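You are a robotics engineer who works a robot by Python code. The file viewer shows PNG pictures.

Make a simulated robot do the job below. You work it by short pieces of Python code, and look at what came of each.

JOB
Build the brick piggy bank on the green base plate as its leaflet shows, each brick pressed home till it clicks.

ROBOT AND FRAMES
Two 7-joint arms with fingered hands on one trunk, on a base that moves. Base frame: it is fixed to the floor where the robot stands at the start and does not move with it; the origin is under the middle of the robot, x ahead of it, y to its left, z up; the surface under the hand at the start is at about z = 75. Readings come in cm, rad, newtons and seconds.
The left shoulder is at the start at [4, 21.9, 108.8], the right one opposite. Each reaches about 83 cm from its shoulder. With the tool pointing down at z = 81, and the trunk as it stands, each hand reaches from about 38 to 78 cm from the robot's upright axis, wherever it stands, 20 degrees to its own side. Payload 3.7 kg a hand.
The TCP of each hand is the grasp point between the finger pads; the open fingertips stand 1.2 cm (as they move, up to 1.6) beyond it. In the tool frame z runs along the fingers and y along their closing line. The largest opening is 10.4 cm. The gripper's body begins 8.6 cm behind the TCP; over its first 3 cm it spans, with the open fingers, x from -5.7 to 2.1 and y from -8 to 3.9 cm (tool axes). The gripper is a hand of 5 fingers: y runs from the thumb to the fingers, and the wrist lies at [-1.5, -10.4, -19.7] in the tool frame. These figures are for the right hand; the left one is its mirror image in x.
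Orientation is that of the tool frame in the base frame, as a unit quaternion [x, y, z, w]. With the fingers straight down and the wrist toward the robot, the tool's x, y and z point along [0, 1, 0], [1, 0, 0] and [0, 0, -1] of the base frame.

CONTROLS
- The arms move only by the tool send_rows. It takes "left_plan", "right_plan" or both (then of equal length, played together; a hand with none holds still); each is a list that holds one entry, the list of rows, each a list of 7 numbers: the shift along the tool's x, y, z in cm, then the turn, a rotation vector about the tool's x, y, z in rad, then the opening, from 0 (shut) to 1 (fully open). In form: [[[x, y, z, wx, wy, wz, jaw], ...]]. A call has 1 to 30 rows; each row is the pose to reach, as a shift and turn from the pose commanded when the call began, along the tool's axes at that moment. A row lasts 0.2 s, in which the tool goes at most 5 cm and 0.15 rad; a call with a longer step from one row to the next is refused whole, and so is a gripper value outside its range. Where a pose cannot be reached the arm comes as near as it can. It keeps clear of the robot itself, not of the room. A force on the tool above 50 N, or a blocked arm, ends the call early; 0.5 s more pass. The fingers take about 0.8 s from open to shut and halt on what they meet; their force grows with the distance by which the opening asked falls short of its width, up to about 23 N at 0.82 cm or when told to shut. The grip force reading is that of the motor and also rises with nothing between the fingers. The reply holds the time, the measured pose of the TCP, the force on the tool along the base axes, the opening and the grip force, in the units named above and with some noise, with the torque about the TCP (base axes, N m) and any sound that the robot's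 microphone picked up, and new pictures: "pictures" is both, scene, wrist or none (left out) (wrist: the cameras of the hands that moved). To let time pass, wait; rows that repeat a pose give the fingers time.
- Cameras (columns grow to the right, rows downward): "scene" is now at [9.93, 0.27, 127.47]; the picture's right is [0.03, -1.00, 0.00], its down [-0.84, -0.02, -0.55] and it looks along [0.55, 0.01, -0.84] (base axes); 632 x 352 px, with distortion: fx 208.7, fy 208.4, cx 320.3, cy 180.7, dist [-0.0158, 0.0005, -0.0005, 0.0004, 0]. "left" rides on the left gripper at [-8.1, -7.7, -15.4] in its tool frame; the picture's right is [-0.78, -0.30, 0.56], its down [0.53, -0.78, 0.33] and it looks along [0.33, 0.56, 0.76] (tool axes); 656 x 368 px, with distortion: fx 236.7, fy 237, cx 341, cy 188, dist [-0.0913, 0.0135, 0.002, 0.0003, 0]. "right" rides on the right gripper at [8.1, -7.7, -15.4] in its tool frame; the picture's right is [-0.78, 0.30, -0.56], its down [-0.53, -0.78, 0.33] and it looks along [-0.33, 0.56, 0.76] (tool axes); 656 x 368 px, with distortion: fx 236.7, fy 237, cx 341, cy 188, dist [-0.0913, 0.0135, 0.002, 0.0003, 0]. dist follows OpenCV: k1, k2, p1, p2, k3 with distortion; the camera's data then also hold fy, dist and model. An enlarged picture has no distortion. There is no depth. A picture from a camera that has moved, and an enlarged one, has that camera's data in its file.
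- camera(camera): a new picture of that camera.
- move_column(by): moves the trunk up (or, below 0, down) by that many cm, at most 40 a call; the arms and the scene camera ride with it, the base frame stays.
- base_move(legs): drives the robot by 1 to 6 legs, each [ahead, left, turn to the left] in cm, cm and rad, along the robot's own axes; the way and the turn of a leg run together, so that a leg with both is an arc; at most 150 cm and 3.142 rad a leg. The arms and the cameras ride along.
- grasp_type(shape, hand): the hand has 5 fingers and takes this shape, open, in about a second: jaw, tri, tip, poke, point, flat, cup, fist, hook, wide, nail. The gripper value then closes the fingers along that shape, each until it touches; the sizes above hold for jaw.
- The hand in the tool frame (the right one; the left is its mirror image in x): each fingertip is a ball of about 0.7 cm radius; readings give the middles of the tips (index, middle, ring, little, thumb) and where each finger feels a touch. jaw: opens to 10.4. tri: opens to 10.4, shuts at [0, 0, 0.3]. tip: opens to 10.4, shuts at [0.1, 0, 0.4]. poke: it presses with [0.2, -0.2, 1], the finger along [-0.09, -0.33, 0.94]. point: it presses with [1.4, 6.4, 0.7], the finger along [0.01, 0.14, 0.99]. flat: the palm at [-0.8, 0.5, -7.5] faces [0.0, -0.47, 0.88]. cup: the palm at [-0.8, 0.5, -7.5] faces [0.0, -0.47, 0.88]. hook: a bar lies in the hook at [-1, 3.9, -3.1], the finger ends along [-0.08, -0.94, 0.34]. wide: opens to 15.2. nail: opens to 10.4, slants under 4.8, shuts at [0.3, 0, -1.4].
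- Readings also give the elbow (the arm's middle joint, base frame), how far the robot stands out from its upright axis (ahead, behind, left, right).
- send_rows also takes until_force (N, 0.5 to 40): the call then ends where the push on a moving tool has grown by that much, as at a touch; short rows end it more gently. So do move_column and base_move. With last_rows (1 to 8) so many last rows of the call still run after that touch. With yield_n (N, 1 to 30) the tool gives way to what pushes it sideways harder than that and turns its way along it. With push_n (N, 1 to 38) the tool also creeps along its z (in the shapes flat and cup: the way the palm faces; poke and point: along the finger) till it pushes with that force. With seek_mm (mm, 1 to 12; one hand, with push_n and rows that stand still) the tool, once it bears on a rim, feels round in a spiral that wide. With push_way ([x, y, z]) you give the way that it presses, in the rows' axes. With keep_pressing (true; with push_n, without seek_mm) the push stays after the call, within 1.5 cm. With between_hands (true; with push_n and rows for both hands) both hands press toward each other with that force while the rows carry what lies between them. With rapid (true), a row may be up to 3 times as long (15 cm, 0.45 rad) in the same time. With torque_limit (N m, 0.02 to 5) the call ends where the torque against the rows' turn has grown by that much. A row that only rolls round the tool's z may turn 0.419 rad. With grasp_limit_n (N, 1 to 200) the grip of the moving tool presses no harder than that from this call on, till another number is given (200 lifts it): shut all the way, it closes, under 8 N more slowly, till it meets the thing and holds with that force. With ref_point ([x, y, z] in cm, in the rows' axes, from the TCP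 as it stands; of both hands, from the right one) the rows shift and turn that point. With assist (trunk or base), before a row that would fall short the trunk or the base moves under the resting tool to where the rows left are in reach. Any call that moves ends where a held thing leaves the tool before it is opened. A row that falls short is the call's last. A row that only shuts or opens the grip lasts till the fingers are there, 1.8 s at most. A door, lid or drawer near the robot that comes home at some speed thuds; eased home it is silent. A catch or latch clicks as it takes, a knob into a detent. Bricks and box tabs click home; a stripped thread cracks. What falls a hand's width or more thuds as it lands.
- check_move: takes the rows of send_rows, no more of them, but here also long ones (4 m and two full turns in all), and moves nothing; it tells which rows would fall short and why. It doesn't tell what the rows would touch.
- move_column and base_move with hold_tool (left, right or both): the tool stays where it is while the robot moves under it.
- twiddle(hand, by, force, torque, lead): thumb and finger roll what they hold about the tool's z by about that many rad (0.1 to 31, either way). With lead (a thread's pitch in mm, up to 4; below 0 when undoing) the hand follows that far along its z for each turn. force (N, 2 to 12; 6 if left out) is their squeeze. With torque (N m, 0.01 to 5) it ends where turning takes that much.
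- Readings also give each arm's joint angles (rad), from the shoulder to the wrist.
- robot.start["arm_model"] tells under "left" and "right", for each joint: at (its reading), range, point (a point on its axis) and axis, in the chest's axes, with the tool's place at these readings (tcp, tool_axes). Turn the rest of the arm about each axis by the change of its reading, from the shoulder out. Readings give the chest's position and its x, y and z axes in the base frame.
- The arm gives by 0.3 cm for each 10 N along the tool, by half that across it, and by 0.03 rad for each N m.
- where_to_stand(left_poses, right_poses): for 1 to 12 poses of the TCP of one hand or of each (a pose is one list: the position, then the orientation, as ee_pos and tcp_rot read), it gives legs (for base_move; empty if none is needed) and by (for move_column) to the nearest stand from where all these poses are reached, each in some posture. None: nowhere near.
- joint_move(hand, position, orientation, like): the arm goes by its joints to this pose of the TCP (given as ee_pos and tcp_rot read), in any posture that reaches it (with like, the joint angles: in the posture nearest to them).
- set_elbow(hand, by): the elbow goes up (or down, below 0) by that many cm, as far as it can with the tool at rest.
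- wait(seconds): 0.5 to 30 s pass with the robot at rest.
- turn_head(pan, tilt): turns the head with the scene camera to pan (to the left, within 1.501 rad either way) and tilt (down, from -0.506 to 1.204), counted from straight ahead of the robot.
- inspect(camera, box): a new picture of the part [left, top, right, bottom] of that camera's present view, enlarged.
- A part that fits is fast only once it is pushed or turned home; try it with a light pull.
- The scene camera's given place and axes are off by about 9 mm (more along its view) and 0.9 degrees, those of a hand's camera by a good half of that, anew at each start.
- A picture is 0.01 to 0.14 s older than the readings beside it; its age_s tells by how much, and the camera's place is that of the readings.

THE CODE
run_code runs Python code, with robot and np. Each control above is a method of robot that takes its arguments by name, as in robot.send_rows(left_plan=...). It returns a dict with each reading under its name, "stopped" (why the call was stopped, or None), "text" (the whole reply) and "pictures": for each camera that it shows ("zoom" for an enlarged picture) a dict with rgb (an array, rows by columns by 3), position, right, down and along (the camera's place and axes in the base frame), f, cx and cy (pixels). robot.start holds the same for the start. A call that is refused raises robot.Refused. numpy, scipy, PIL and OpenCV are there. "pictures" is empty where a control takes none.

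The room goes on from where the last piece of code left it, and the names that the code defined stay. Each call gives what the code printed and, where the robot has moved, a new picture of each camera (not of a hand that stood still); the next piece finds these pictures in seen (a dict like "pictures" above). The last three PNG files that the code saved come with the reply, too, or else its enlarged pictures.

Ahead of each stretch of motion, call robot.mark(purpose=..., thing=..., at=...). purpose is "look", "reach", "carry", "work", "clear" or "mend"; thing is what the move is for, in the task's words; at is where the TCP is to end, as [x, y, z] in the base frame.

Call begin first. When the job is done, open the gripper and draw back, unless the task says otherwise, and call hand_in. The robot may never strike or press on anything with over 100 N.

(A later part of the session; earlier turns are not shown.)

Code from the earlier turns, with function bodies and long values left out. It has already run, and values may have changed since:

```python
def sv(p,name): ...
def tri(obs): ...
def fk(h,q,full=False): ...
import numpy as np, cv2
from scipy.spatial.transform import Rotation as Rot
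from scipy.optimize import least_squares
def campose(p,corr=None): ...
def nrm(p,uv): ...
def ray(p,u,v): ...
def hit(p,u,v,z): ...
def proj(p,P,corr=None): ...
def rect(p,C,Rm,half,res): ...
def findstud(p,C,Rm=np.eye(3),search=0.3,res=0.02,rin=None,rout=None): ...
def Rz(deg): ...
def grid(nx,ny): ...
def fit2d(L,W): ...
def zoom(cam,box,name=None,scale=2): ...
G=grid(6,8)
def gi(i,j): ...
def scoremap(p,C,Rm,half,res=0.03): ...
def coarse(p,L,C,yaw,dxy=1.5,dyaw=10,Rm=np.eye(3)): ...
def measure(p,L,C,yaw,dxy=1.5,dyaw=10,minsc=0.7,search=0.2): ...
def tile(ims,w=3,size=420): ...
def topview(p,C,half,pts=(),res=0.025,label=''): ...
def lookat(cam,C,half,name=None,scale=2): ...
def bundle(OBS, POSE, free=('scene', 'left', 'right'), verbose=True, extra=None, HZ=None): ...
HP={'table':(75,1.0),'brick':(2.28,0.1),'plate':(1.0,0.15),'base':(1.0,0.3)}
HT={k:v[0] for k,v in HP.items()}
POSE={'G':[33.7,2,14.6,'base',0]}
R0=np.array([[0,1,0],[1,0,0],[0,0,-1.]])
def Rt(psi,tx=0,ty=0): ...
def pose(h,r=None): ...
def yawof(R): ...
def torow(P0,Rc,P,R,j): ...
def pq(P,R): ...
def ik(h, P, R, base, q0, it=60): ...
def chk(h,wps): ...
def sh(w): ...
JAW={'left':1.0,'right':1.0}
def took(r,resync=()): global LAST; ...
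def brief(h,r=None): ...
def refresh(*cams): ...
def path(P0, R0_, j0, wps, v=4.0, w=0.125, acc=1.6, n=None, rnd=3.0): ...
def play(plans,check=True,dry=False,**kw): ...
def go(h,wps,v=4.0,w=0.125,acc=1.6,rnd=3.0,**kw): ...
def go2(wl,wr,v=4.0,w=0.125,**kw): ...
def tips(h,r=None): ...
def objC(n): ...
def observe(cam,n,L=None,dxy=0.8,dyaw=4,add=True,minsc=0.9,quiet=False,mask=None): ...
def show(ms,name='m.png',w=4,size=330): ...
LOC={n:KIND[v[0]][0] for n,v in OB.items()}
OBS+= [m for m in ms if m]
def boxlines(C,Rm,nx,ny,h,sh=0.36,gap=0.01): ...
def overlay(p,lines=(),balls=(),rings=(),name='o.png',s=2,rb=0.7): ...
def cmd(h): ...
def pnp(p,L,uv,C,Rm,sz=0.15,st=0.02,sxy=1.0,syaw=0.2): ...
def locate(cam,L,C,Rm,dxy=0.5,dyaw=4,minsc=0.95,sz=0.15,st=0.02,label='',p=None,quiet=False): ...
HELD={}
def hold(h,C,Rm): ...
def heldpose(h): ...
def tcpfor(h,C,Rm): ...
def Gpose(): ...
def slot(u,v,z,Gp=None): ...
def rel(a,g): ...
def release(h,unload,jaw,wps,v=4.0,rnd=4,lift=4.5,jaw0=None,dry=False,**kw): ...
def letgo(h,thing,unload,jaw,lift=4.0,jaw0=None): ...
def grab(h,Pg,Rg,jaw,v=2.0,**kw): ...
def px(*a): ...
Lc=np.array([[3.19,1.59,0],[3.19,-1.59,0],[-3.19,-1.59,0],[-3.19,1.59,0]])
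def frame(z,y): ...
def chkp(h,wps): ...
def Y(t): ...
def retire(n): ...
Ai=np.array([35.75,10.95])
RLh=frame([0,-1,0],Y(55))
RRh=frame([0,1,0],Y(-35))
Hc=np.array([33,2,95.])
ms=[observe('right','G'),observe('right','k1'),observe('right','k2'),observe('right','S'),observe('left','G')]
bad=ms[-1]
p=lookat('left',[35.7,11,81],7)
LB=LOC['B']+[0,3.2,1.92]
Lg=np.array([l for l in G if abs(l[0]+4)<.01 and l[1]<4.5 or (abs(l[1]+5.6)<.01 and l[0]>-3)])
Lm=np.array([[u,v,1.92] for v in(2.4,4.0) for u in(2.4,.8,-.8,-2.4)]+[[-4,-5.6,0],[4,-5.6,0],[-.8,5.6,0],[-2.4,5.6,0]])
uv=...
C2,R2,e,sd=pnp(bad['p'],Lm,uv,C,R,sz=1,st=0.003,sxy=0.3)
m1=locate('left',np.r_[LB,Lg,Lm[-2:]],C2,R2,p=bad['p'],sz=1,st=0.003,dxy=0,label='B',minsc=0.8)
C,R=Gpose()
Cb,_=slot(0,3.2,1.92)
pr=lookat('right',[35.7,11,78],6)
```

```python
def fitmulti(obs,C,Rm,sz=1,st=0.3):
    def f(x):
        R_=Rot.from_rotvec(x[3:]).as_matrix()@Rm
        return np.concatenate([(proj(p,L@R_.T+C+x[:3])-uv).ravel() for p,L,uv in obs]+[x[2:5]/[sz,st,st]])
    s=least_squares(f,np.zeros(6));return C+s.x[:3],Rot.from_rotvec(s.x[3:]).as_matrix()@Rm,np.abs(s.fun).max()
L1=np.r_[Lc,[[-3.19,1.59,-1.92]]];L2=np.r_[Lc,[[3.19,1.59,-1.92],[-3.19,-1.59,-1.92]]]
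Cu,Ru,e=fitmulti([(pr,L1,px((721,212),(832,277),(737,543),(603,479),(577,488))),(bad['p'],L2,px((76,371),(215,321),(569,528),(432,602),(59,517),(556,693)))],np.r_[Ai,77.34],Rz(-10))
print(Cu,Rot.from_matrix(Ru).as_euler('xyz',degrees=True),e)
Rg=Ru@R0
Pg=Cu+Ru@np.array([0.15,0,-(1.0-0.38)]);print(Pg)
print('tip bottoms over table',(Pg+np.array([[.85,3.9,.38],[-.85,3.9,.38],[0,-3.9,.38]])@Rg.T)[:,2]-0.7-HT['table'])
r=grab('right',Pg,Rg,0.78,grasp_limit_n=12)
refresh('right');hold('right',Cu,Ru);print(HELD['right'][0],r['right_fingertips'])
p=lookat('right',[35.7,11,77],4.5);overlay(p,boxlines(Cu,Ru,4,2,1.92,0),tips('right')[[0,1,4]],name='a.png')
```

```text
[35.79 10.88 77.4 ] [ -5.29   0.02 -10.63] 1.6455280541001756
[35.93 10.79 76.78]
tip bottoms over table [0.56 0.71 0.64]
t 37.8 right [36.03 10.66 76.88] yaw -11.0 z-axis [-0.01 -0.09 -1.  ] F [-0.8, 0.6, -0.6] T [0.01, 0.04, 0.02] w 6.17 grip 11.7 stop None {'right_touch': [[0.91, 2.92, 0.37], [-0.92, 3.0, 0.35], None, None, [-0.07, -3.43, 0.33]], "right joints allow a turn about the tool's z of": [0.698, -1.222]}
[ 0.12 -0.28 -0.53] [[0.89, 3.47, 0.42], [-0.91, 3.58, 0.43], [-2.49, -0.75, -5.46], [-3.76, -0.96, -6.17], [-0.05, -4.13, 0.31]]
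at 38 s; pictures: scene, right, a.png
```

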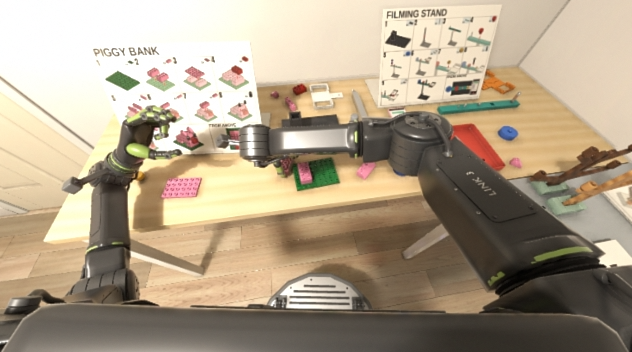

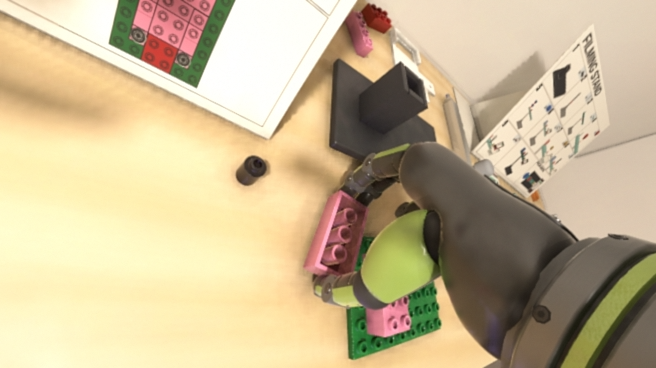

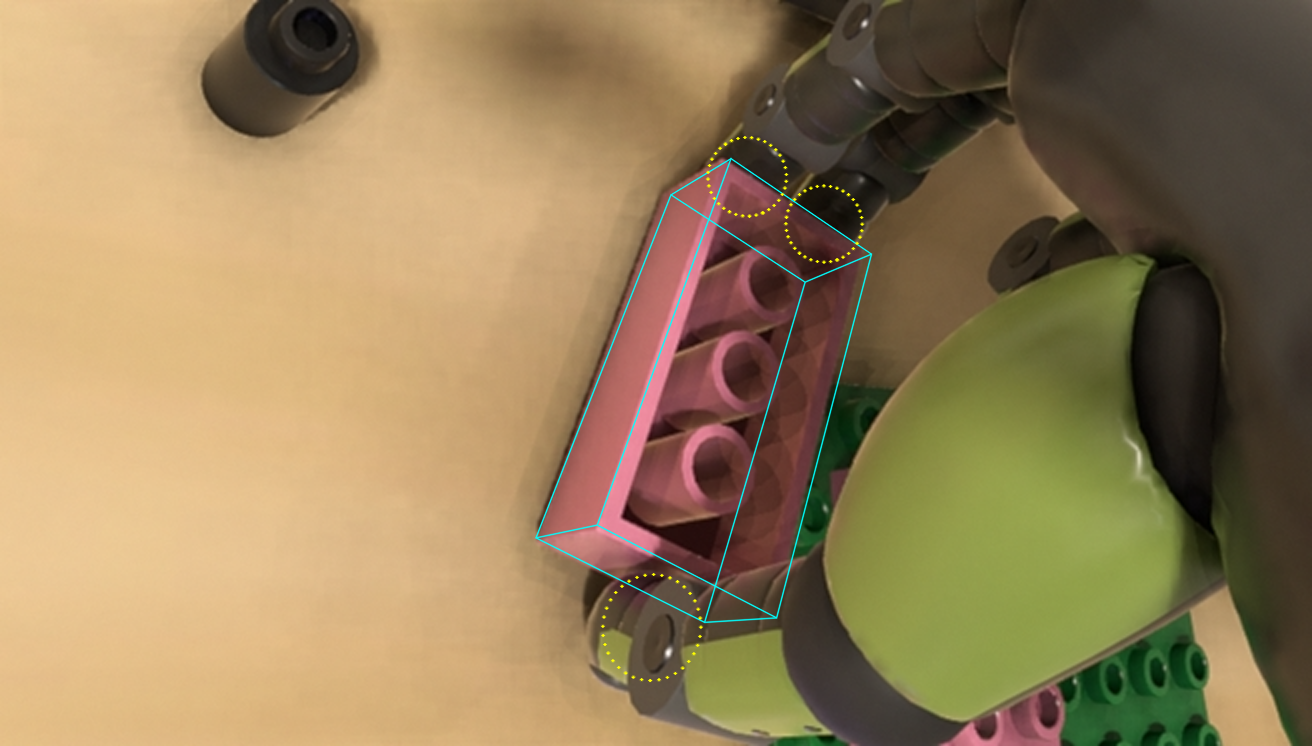

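```python
P,R=pose('right')
robot.mark(purpose='mend',thing='turn the upturned pink 2x4 brick over, hand to hand',at=[float(v) for v in Hc])
prr=path(P,R,0,[(P+[0,0,5],R,0),(Hc,RRh,0)],v=3,w=0.125,rnd=4)
pl=path(*pose('left'),JAW['left'],[(Hc+[0,6,0],RLh,0.55)],v=3.5)
pl=[(*pose('left'),JAW['left'])]*(len(prr)-len(pl)+1)+pl
print(len(prr),len(pl));r=play({'left':pl,'right':prr})
refresh('scene','left','right');print(r['left_elbow'],r['right_elbow'])
Cu,Ru=heldpose('right');Rs=Ru@np.diag([1,-1,-1.]);Cs=Cu+Rs[:,2]*2.28
mA=locate('left',LOC['A'],Cs,Rs,label='A',dxy=0.8,dyaw=6,sz=0.4,st=0.08);print(Cs)
overlay(mA['p'],boxlines(mA['C'],mA['R'],4,2,1.92),np.r_[tips('right')[[0,1,4]],tips('left')[[0,1,4]]],name='a.png')
print(np.degrees(Rot.from_matrix(Rs.T@mA['R']).as_rotvec()))
```

```text
17 18
t 42.5 left [33.06  8.06 95.01] yaw -0.2 z-axis [ 0. -1. -0.] F [0.2, 0.1, 0.3] T [0.0, 0.01, 0.02] w 5.59 grip 0.1 stop None {'right_touch': [[0.91, 2.96, 0.39], [-0.84, 2.99, 0.44], None, None, [0.08, -3.39, 0.33]], "left joints allow a turn about the tool's z of": [2.443, -0.873], "right joints allow a turn about the tool's z of": [6.283, -3.142]}
t 42.5 right [33.16  2.03 94.83] yaw 0.1 z-axis [-0.  1.  0.] F [-0.1, -0.6, 0.1] T [0.0, -0.01, 0.02] w 5.75 grip 11.9 stop None {'right_touch': [[0.91, 2.96, 0.39], [-0.84, 2.99, 0.44], None, None, [0.08, -3.39, 0.33]], "left joints allow a turn about the tool's z of": [2.443, -0.873], "right joints allow a turn about the tool's z of": [6.283, -3.142]}
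[-0.51, 28.69, 78.75] [9.24, -41.57, 91.28]
A left 8 C [33.08  3.69 95.18] yaw 0.64 up [-0.0006, 0.9999] err 0.002 sd [0.03 0.05 0.01] [0.4  0.15 0.39]
[32.99  3.78 95.09]
[ 0.79 -0.3  -1.11]
at 43 s; pictures: scene, right, left, a.png
```

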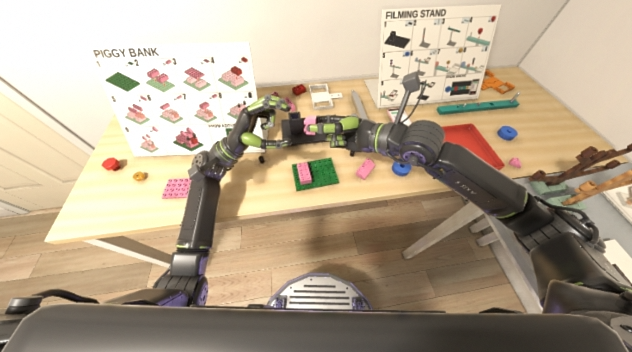

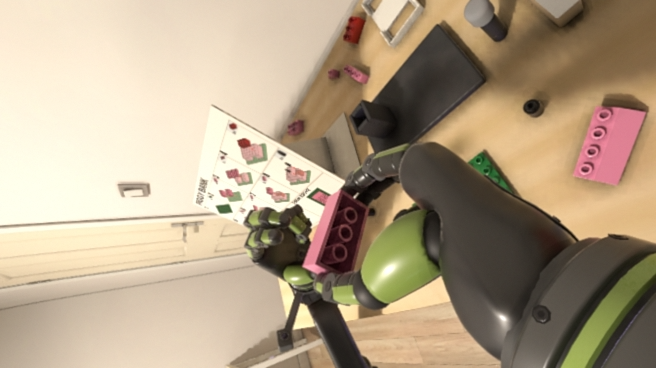

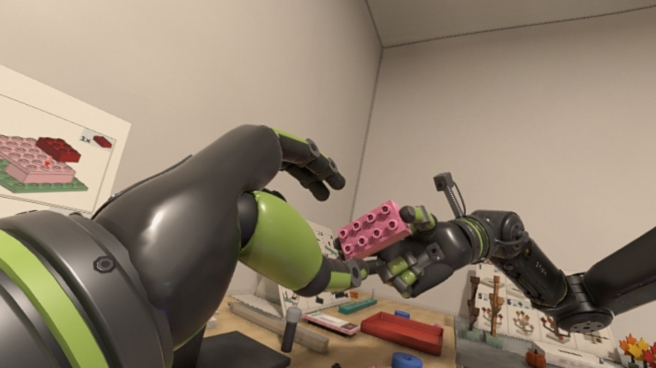

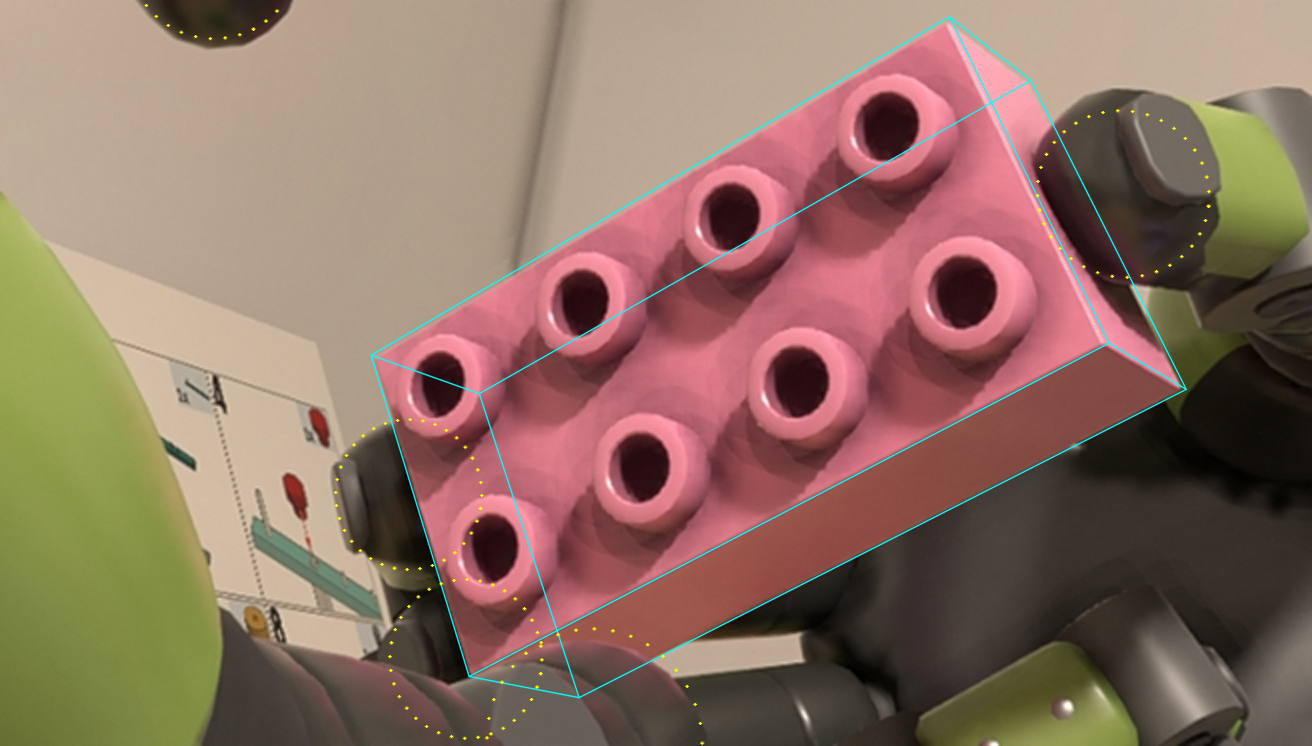

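```python
ph1=zoom('right',[265,100,335,150],'b.png')
P,R=pose('left');ya=mA['R'][:,1]*np.sign(mA['R'][:,1]@R[:,1]);Rg=frame(-mA['R'][:,2],ya)
Pg=mA['C']+Rg[:,2]*0.66+Rg[:,1]*0.1;print(Pg,np.degrees(Rot.from_matrix(R.T@Rg).as_rotvec()))
r=grab('left',Pg,Rg,0.5,v=1.8,grasp_limit_n=12)
refresh('left');print(r['left_fingertips'])
mA=locate('left',LOC['A'],mA['C'],mA['R'],label='A',sz=0.3,st=0.05);hold('left',mA['C'],mA['R']);print(HELD['left'])
overlay(mA['p'],boxlines(mA['C'],mA['R'],4,2,1.92),np.r_[tips('right')[[0,1,4]],tips('left')[[0,1,4]]],name='a.png')
```

```text
[33.14  3.03 95.25] [0.62 0.34 1.43]
t 45.7 left [33.01  3.03 95.22] yaw -1.0 z-axis [ 0.   -1.   -0.01] F [0.7, -0.8, 2.4] T [0.0, 0.01, 0.01] w 2.77 grip 12.0 stop None {'left_touch': [[-0.9, 1.55, 0.42], [0.95, 1.52, 0.4], None, None, [-0.02, -1.59, 0.26]], 'right_touch': [[0.79, 3.02, 0.41], [-0.92, 2.98, 0.39], None, None, [0.14, -3.34, 0.31]], "left joints allow a turn about the tool's z of": [2.443, -0.698]}
[[-0.86, 1.96, 0.38], [0.92, 1.98, 0.34], [2.54, -0.7, -6.13], [3.63, -0.69, -6.69], [-0.02, -2.21, 0.3]]
A left 6 C [33.02  3.82 95.16] yaw 1.33 up [-0.0142, 0.9998] err 0.004 sd [0.03 0.04 0.01] [0.43 0.2  0.43]
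(array([ 0.06, -0.05, -0.79]), array([[ 1.  , -0.01, -0.01],
       [-0.01, -1.  , -0.01],
       [-0.01,  0.01, -1.  ]]))
at 46 s; pictures: scene, left, b.png, a.png
```

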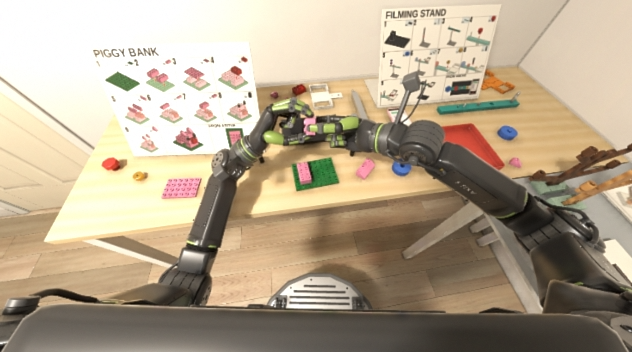

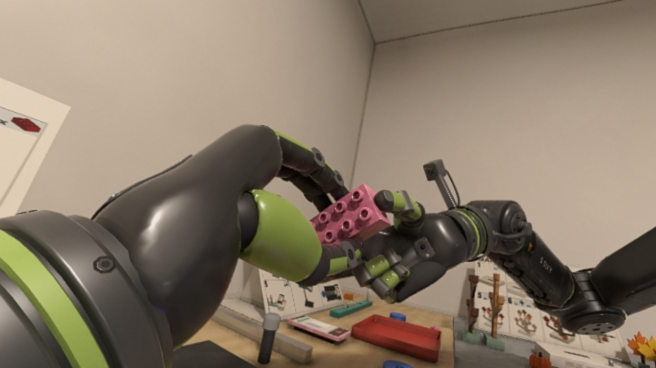

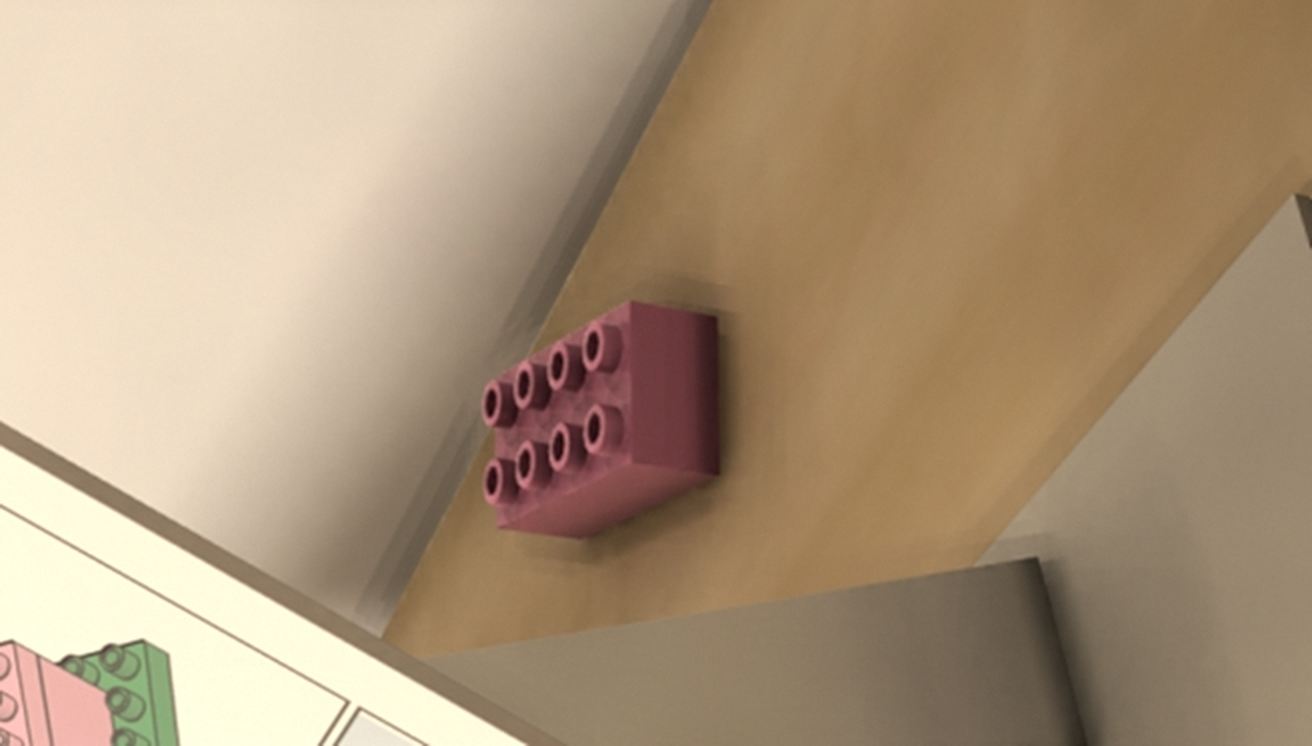

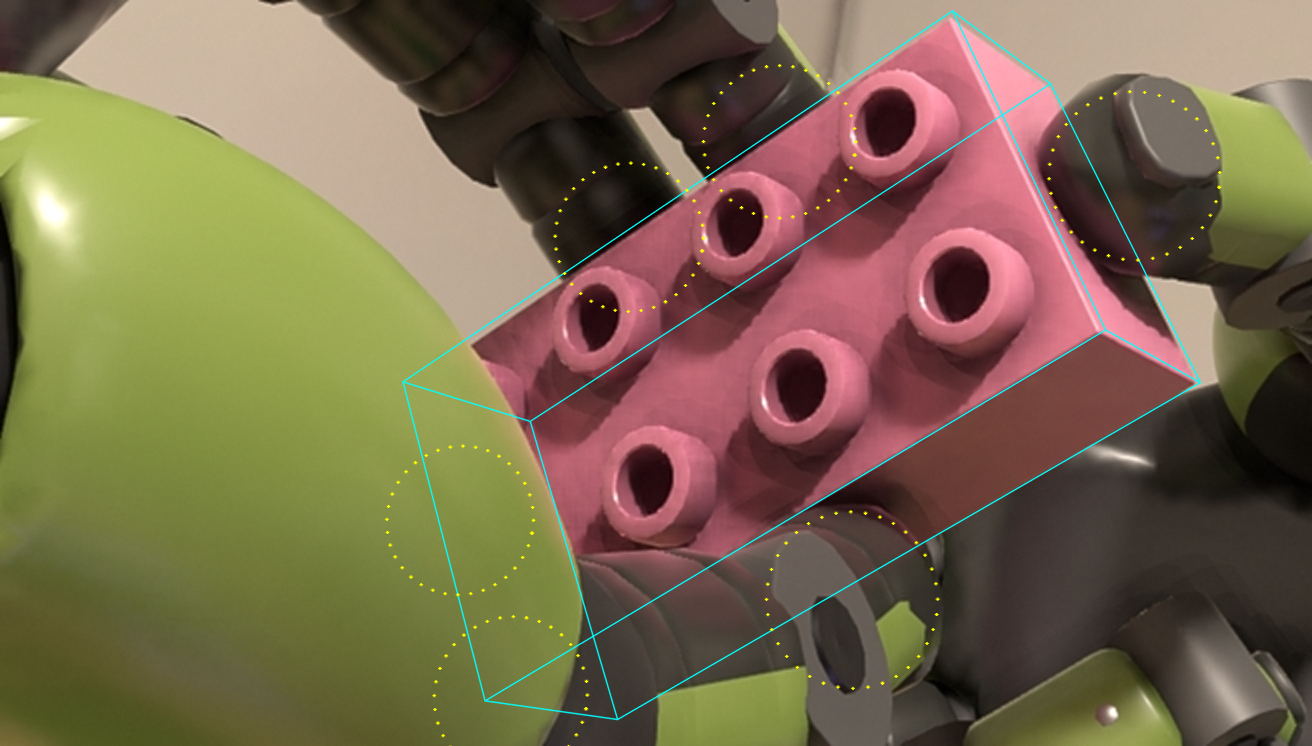

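```python
P,R=pose('right')
r=play({'right':[(P,R,0.8)]+path(P,R,0.8,[(P-R[:,2]*7,R,0.8)],v=3.5)})
Ct,Rtg=slot(0,-3.2,1.92)
Rb=Rtg if (Rtg@HELD['left'][1].T)[1,1]<0 else Rtg@Rz(180)
Ph,Rh=tcpfor('left',Ct+[0,0,0.9],Rb);print(Ph,yawof(Rh))
robot.mark(purpose='carry',thing='second pink 2x4 brick',at=[float(v) for v in Ph-[0,0,0.9]])
pl=path(*pose('left'),0,[(Ph+[0,0,7],Rh,0),(Ph,Rh,0)],v=3,rnd=4)
prr=path(*pose('right'),0.8,[([36,-21,91],Rt(35),0.6)])
print(len(pl),len(prr));r=play({'left':pl,'right':prr},grasp_limit_n=200)
refresh('scene','left','right');print(r['left_elbow'],r['right_elbow'])
mA=locate('left',LOC['A'],*heldpose('left'),label='A');mG=locate('left',G,*Gpose(),label='G',st=0.005);rel(mA,mG)
hold('left',mA['C'],mA['R']);print(HELD['left'][0])
mA2=locate('right',LOC['A'],mA['C'],mA['R'],label='A');mG2=locate('right',G,*Gpose(),label='G',st=0.005)
show([mA,mG,mA2,mG2])
if mA2: rel(mA2,mG2)
```

```text
t 47.9 right [33.09 -4.97 94.87] yaw 0.1 z-axis [-0.  1.  0.] F [0.3, 0.5, 0.5] T [-0.01, 0.0, -0.02] w 8.28 grip 0.1 stop None {'left_touch': [[-0.92, 1.53, 0.45], [0.82, 1.52, 0.42], None, None, [-0.06, -1.74, 0.31]], "right joints allow a turn about the tool's z of": [6.283, -3.142]}
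[34.22 -1.07 78.09] -76.60481417905596
17 17
t 52.2 left [34.06 -1.33 78.14] yaw -76.8 z-axis [-0.01  0.   -1.  ] F [0.3, -1.0, 1.2] T [0.05, -0.03, -0.01] w 2.28 grip 23.0 stop None {'left_touch': [[-0.87, 1.51, 0.36], [0.79, 1.49, 0.43], None, None, [-0.07, -1.73, 0.21]], "left joints allow a turn about the tool's z of": [2.618, -1.745], "right joints allow a turn about the tool's z of": [6.109, 0.0]}
t 52.2 right [ 35.98 -20.89  91.21] yaw 35.1 z-axis [-0. -0. -1.] F [0.7, 0.2, -0.5] T [0.0, -0.01, 0.0] w 6.28 grip 0.2 stop None {'left_touch': [[-0.87, 1.51, 0.36], [0.79, 1.49, 0.43], None, None, [-0.07, -1.73, 0.21]], "left joints allow a turn about the tool's z of": [2.618, -1.745], "right joints allow a turn about the tool's z of": [6.109, 0.0]}
[16.44, 32.62, 91.15] [8.88, -48.3, 102.75]
A left 6 C [34.03 -0.95 78.82] yaw 12.76 up [-0.0006, -0.0155] err 0.003 sd [0.02 0.02 0.04] [0.42 0.38 0.19]
G left 20 C [33.55  2.09 76.01] yaw 13.88 up [-0.0006, 0.0003] err 0.004 sd [0.   0.   0.01] [0.09 0.11 0.03]
rel [-0.26 -3.06  2.81] [ 0.88 -0.21 -1.12]
[ 0.05 -0.38 -0.68]
A right 5 C [34.07 -1.   78.81] yaw 12.75 up [-0.0049, -0.0169] err 0.003 sd [0.02 0.05 0.08] [0.48 0.42 0.17]
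G right 13 C [33.53  2.   76.12] yaw 13.85 up [-0.0034, 0.0039] err 0.007 sd [0.01 0.02 0.03] [0.12 0.11 0.04]
rel [-0.19 -3.06  2.68] [ 1.13 -0.36 -1.1 ]
at 52 s; pictures: scene, right, left, m.png
```

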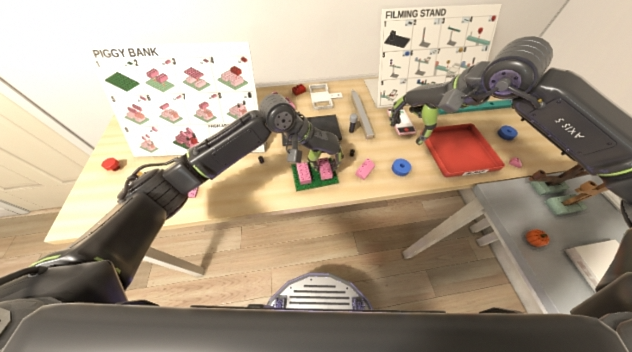

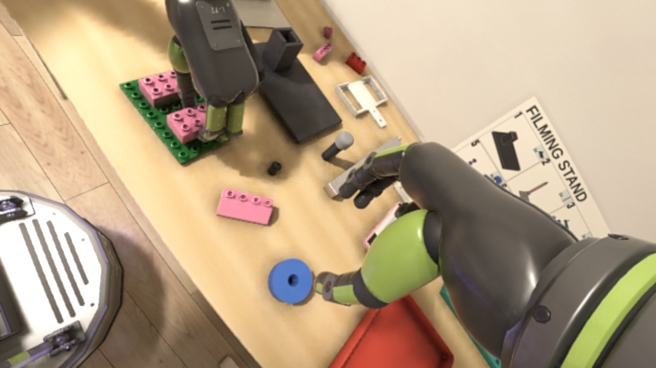

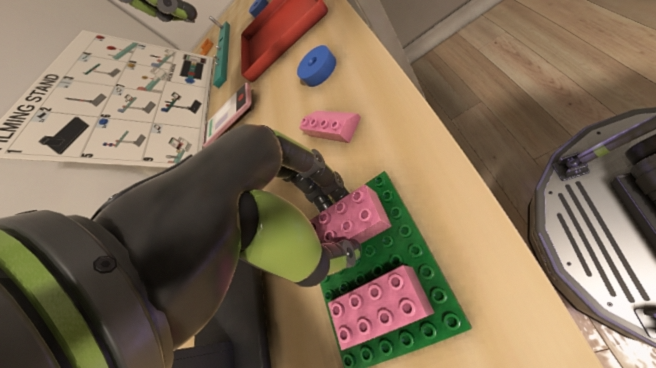

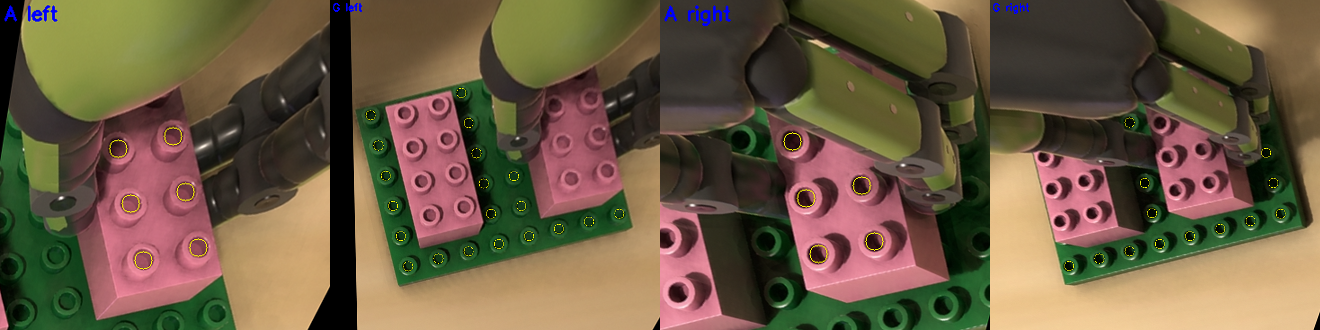

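```python
def flat(m): return m['C'],Rz(np.degrees(np.arctan2(m['R'][1,0],m['R'][0,0])))
def press(h,thing,Ct,Rb,depth=1.55,F=28,z0=0.5,step=0.16,dry=False):
    Pe,Re=tcpfor(h,Ct,Rb);robot.mark(purpose='work',thing='press the '+thing+' home',at=[float(v) for v in Pe])
    P,R=pose(h);zc=P[2]-Pe[2]
    zs=[max(z0,(zc+z0)/2),z0]+list(np.arange(z0-0.08,-depth-1e-6,-step))
    return play({h:[(Pe+[0,0,z],Re,JAW[h]) for z in zs]},until_force=F,dry=dry)
Ct,Rtg=slot(0,-3.2,1.92,flat(mG));Rb=Rtg if (Rtg@HELD['left'][1].T)[1,1]<0 else Rtg@Rz(180)
r=press('left','second pink 2x4 brick',Ct,Rb)
refresh('left','right')
mA=locate('left',LOC['A'],Ct,Rb,label='A');mG=locate('left',G,*Gpose(),label='G',st=0.005);rel(mA,mG)
hold('left',mA['C'],mA['R']);print(HELD['left'][0])
overlay(mA['p'],boxlines(mA['C'],mA['R'],4,2,1.92),tips('left')[[0,1,4]],name='a.png')
```

```text
t 55.5 left [34.52 -1.37 77.32] yaw -75.7 z-axis [ 0.   -0.02 -1.  ] F [-1.9, 2.2, 26.2] T [0.07, 0.02, 0.0] w 2.43 grip 22.7 stop None {'left_touch': [[-0.93, 1.43, 0.33], [0.97, 1.29, 0.2], None, None, [0.01, -1.86, 0.31]], "left joints allow a turn about the tool's z of": [2.443, -1.92]}
A left 6 C [34.45 -1.16 78.29] yaw 13.96 up [-0.0025, -0.0105] err 0.003 sd [0.03 0.02 0.04] [0.4  0.36 0.19]
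G left 19 C [33.54  2.06 75.94] yaw 13.90 up [0.0005, 0.0005] err 0.005 sd [0.   0.   0.01] [0.09 0.11 0.03]
rel [ 0.11 -3.34  2.35] [ 0.57 -0.32  0.06]
[-0.02 -0.21 -0.97]
at 56 s; pictures: scene, left, a.png
```

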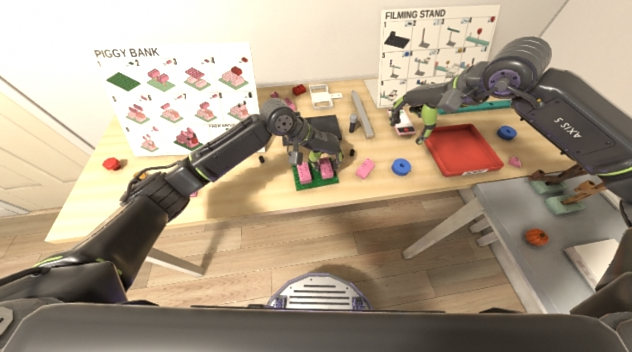

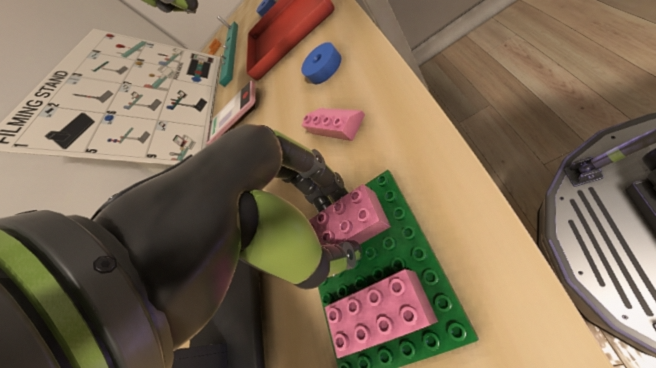

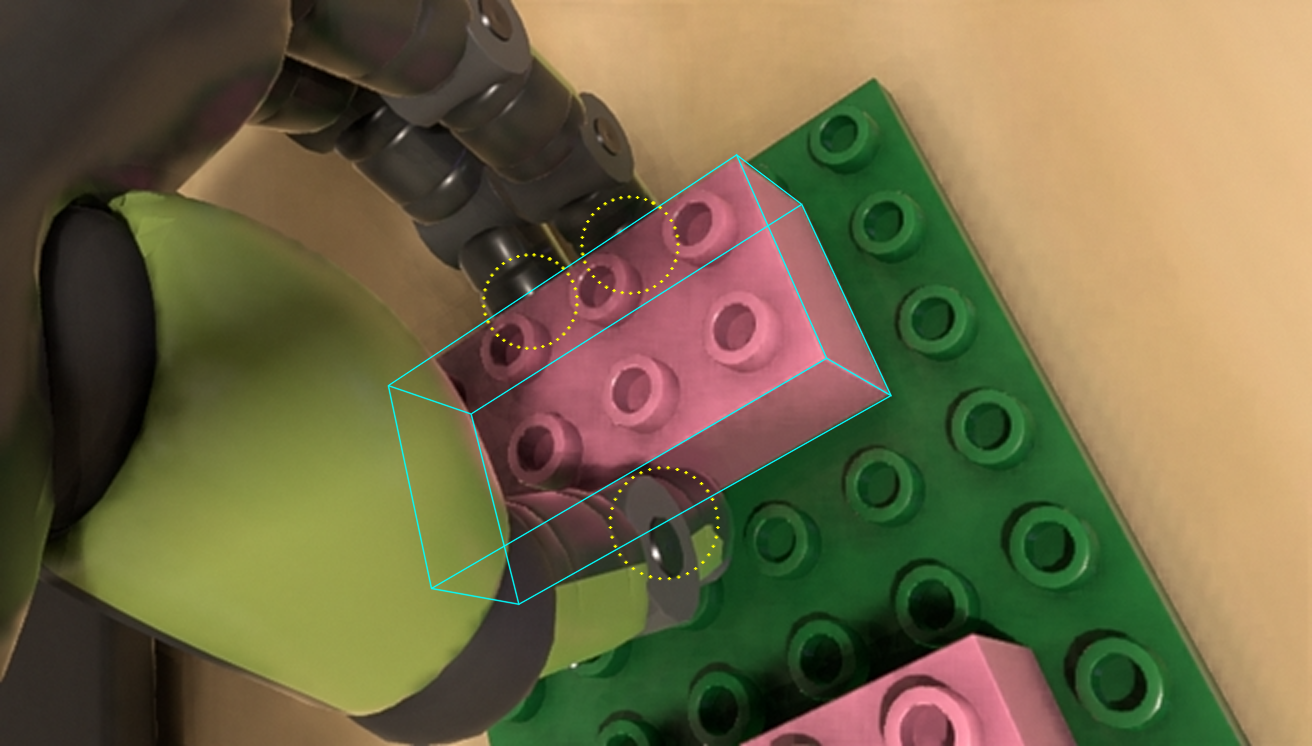

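```python
P,R=pose('left');Rg_=flat(mG)[1];d=Rg_@np.array([-0.09,0.1,0])
robot.mark(purpose='work',thing='line up the second pink 2x4 brick on its studs',at=[float(v) for v in P+d+[0,0,0.3]])
r=play({'left':[(P+[0,0,0.7],R,0),(P+[0,0,1.4],R,0),(P+d*.5+[0,0,1.85],R,0),(P+d+[0,0,1.9],R,0)]})
refresh('left')
mA=locate('left',LOC['A'],Ct+[0,0,.45],Rb,label='A');mG=locate('left',G,*Gpose(),label='G',st=0.005);rel(mA,mG)
hold('left',mA['C'],mA['R']);print(HELD['left'][0],r['left_fingertips'])
```

```text
t 56.7 left [34.44 -1.26 77.64] yaw -75.9 z-axis [-0.01 -0.01 -1.  ] F [-0.8, -0.4, 0.0] T [0.01, -0.02, 0.01] w 2.4 grip 22.5 stop None {'left_touch': [[-0.81, 1.38, 0.4], [0.87, 1.38, 0.24], None, None, [-0.05, -1.8, 0.28]], "left joints allow a turn about the tool's z of": [2.618, -1.745]}
A left 6 C [34.42 -1.12 78.64] yaw 14.33 up [0.0011, -0.0167] err 0.002 sd [0.02 0.02 0.04] [0.4  0.36 0.19]
G left 20 C [33.61  1.95 76.17] yaw 13.87 up [-0.0029, -0.0001] err 0.005 sd [0.   0.   0.01] [0.09 0.11 0.03]
rel [ 0.05 -3.18  2.46] [ 0.98 -0.01  0.46]
[-0.   -0.13 -1.  ] [[-0.89, 1.71, 0.38], [0.85, 1.78, 0.36], [2.53, -0.51, -6.44], [3.7, -0.52, -7.03], [-0.03, -2.22, 0.26]]
at 57 s; pictures: scene, 260_zoom.png, 261_zoom.png
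```

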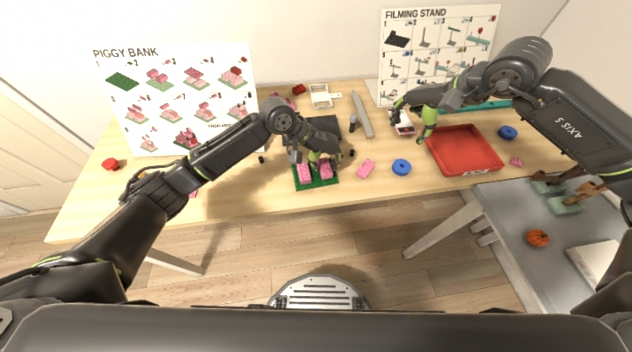

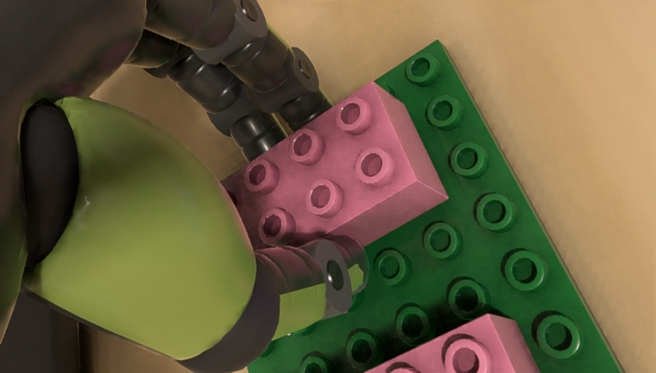

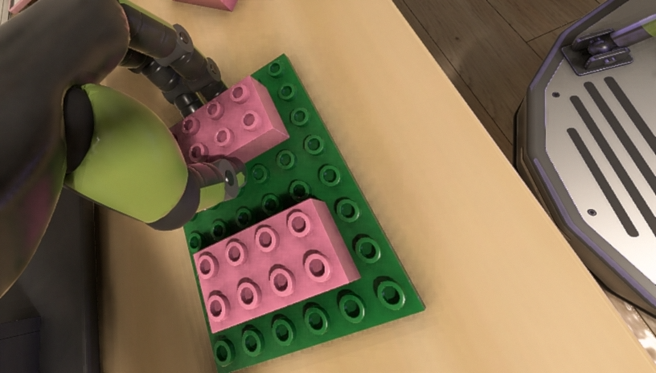

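```python
P,R=pose('left');Rg_=flat(mG)[1];d=Rg_@np.array([-0.06,-0.04,0]);R2=Rz(-0.3)@R
robot.mark(purpose='work',thing='press the second pink 2x4 brick home',at=[float(v) for v in P+d-[0,0,0.54]])
r=play({'left':[(P+d-[0,0,z],R2,0) for z in(0.05,0.2,0.35,0.5,0.6)]},until_force=5)
refresh('left')
mA=locate('left',LOC['A'],Ct+[0,0,.3],Rb,label='A');mG=locate('left',G,*Gpose(),label='G',st=0.005);rel(mA,mG)
hold('left',mA['C'],mA['R']);print(HELD['left'][0],r['left_fingertips']);show([mA,mG])
```

```text
t 58.4 left [34.46 -1.39 77.27] yaw -75.9 z-axis [-0.01 -0.01 -1.  ] F [-0.5, 0.1, 0.5] T [0.02, -0.04, 0.01] w 2.35 grip 22.4 stop stopped in row 5 (left hand): the force on the tool changed by as much as was asked; the commanded pose now lies on the row's line, as far along as the tool got {'left_touch': [[-0.9, 1.43, 0.44], [0.97, 1.42, 0.31], None, None, [0.02, -1.84, 0.29]], "left joints allow a turn about the tool's z of": [2.618, -1.745], 'stopped in row 5 (left hand)': "the force on the tool changed by as much as was asked; the commanded pose now lies on the row's line, as far along as the tool got"}
A left 6 C [34.28 -0.96 78.33] yaw 14.12 up [-0.0004, -0.0134] err 0.003 sd [0.02 0.02 0.04] [0.41 0.37 0.19]
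G left 20 C [33.52  2.15 76.04] yaw 14.09 up [-0.0001, -0.0008] err 0.004 sd [0.   0.   0.01] [0.09 0.1  0.03]
rel [-0.02 -3.2   2.29] [ 0.7  -0.19  0.03]
[-0.08 -0.45 -1.06] [[-0.89, 1.71, 0.38], [0.95, 1.77, 0.25], [2.53, -0.51, -6.44], [3.7, -0.52, -7.03], [-0.03, -2.22, 0.26]]
at 58 s; pictures: scene, m.png
```

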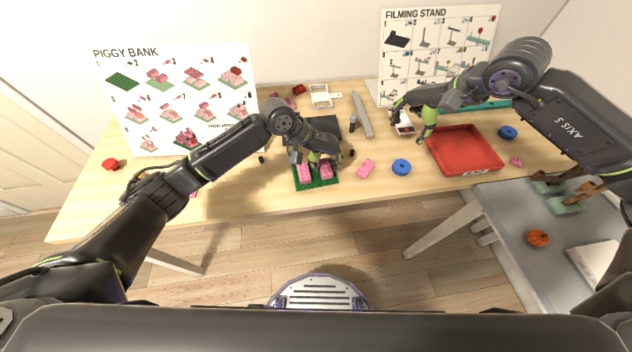

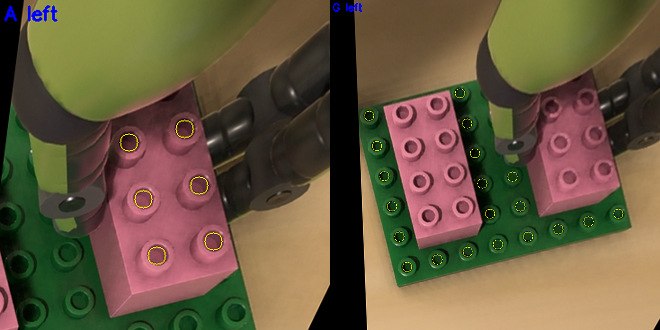

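```python
P,R=pose('left')
r=play({'left':[(P-[0,0,z],R,0) for z in np.arange(0.2,1.9,0.16)]},until_force=27)
refresh('left')
mA=locate('left',LOC['A'],Ct+[0,0,.1],Rb,label='A');mG=locate('left',G,*Gpose(),label='G',st=0.005);rel(mA,mG)
hold('left',mA['C'],mA['R']);print(HELD['left'][0],r['left_fingertips']);show([mA,mG])
```

```text
t 61.4 left [34.6  -1.35 77.3 ] yaw -75.9 z-axis [ 0.   -0.01 -1.  ] F [0.2, -1.1, 4.4] T [0.02, 0.0, 0.0] w 2.45 grip 22.5 stop stopped in row 11 (left hand): the force on the tool changed by as much as was asked; the commanded pose now lies on the row's line, as far along as the tool got {'left_touch': [[-0.8, 1.34, 0.41], [0.88, 1.33, 0.25], None, None, [-0.05, -1.77, 0.27]], "left joints allow a turn about the tool's z of": [2.618, -1.745], 'stopped in row 11 (left hand)': "the force on the tool changed by as much as was asked; the commanded pose now lies on the row's line, as far along as the tool got"}
A left 6 C [34.64 -1.07 78.33] yaw 13.81 up [-0.0017, -0.0085] err 0.002 sd [0.03 0.02 0.04] [0.4  0.37 0.19]
G left 19 C [33.89  2.04 76.11] yaw 13.87 up [-0.0017, -0.0019] err 0.005 sd [0.   0.   0.01] [0.09 0.11 0.03]
rel [-0.01 -3.2   2.23] [ 0.37 -0.09 -0.06]
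[ 0.1  -0.25 -1.04] [[-0.71, 1.79, 0.47], [0.95, 1.77, 0.25], [2.53, -0.51, -6.44], [3.7, -0.52, -7.03], [-0.05, -2.32, 0.18]]
at 61 s; pictures: scene, m.png
```

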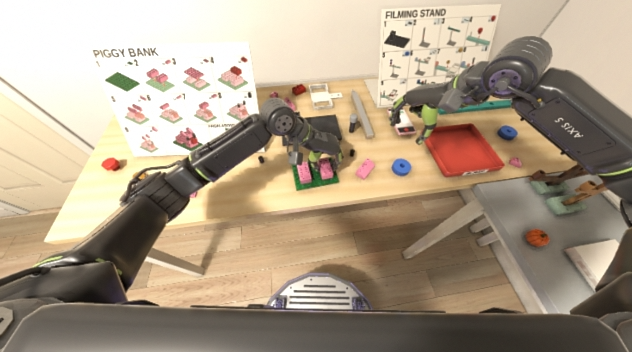

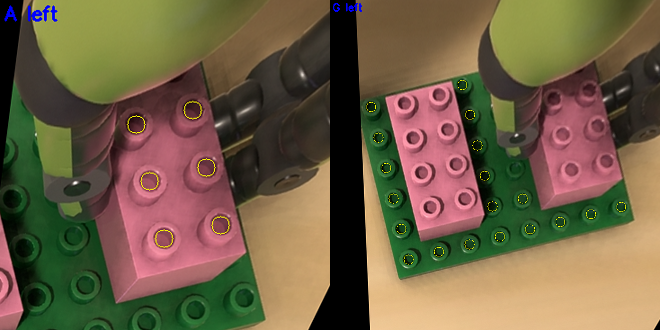

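```python
P,R=pose('left')
r=play({'left':[(P-[0,0,z],R,0) for z in [0.3,0.6,0.9]+list(np.arange(1.1,2.15,0.14))]},until_force=35)
refresh('left')
mA=locate('left',LOC['A'],mA['C'],Rb,label='A');mG=locate('left',G,*flat(mG),label='G',st=0.005);rel(mA,mG)
hold('left',mA['C'],mA['R']);print(HELD['left'][0],r['left_fingertips']);show([mA,mG])
```

```text
t 63.9 left [34.59 -1.29 77.09] yaw -75.6 z-axis [ 0.01 -0.02 -1.  ] F [-1.9, 5.4, 36.6] T [0.39, 0.13, 0.05] w 2.54 grip 23.4 stop None {'left_touch': [[-0.83, 1.51, 0.62], [0.95, 1.35, 0.29], None, None, [0.23, -2.13, 0.59]], "left joints allow a turn about the tool's z of": [2.443, -1.92]}
A left 6 C [34.54 -1.09 78.32] yaw 13.83 up [0.0006, -0.0079] err 0.003 sd [0.03 0.02 0.04] [0.39 0.36 0.19]
G left 18 C [33.79  2.01 76.08] yaw 13.92 up [-0.002, 0.0003] err 0.003 sd [0.   0.   0.01] [0.09 0.1  0.03]
rel [-0.01 -3.19  2.24] [ 0.49  0.03 -0.09]
[ 0.01 -0.18 -1.24] [[-0.8, 1.66, 0.33], [0.93, 1.75, 0.25], [2.53, -0.51, -6.44], [3.7, -0.52, -7.03], [0.13, -2.33, 0.24]]
at 64 s; pictures: scene, m.png
```

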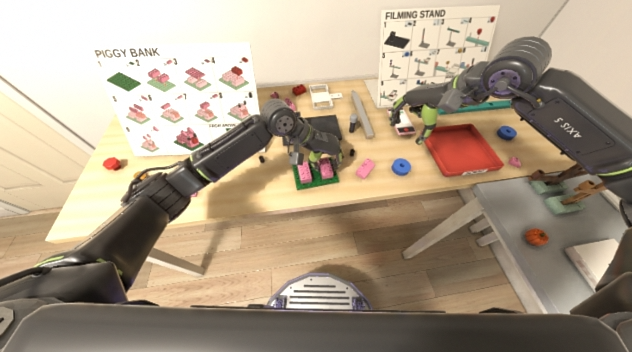

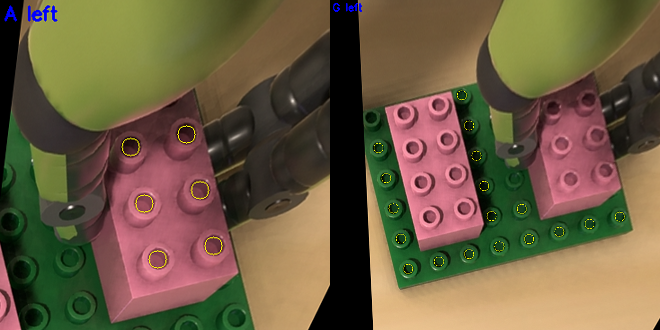

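```python
P,R=pose('left');u=np.array([0,0,1.85]);Cb=mA['C']
robot.mark(purpose='work',thing='press the second pink 2x4 brick home from the top',at=[float(Cb[0]),float(Cb[1]),79.0])
Rv=Rt(yawof(R));Pt=np.array([Cb[0],Cb[1],80.3])-Rv[:,1]*0.1+u
pl=[(P+u*.5,R,0),(P+u,R,0),(P+u,R,0.42),(P+u+[0,0,1.3],R,0.42),(Pt-[0,0,.4],Rv,0.42),(Pt,Rv,0.42),(Pt,Rv,0.0)]
r=play({'left':pl});print(r['left_fingertips'])
refresh('left','right')
mA=locate('left',LOC['A'],mA['C'],Rb,label='A');mG=locate('left',G,*flat(mG),label='G',st=0.005);rel(mA,mG)
P,R=pose('left');print('brick in tool',R.T@(mA['C']-P))
p=lookat('right',mA['C'],5);overlay(p,boxlines(mA['C'],mA['R'],4,2,1.92),tips('left')[[0,1,4]],name='a.png')
```

```text
t 68.0 left [34.53 -1.11 80.09] yaw -75.9 z-axis [-0.02  0.01 -1.  ] F [-0.1, -0.1, -0.3] T [-0.01, 0.0, 0.01] w 0.01 grip 23.2 stop None {"left joints allow a turn about the tool's z of": [2.618, -3.142]}
[[-0.8, 0.19, 0.35], [0.98, 0.16, 0.31], [2.5, -0.64, -5.62], [3.63, -0.8, -6.29], [-0.04, -0.43, 0.15]]
A left 3 C [34.53 -1.1  78.26] yaw 13.83 up [0.007, -0.0039] err 0.002 sd [0.03 0.03 0.07] [0.73 0.82 0.38]
G left 23 C [33.79  1.98 76.01] yaw 13.84 up [-0.0002, 0.0022] err 0.005 sd [0.   0.   0.01] [0.09 0.1  0.03]
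rel [-0.02 -3.18  2.24] [ 0.43  0.31 -0.  ]
brick in tool [0.03 0.02 1.83]
at 68 s; pictures: scene, left, a.png
```

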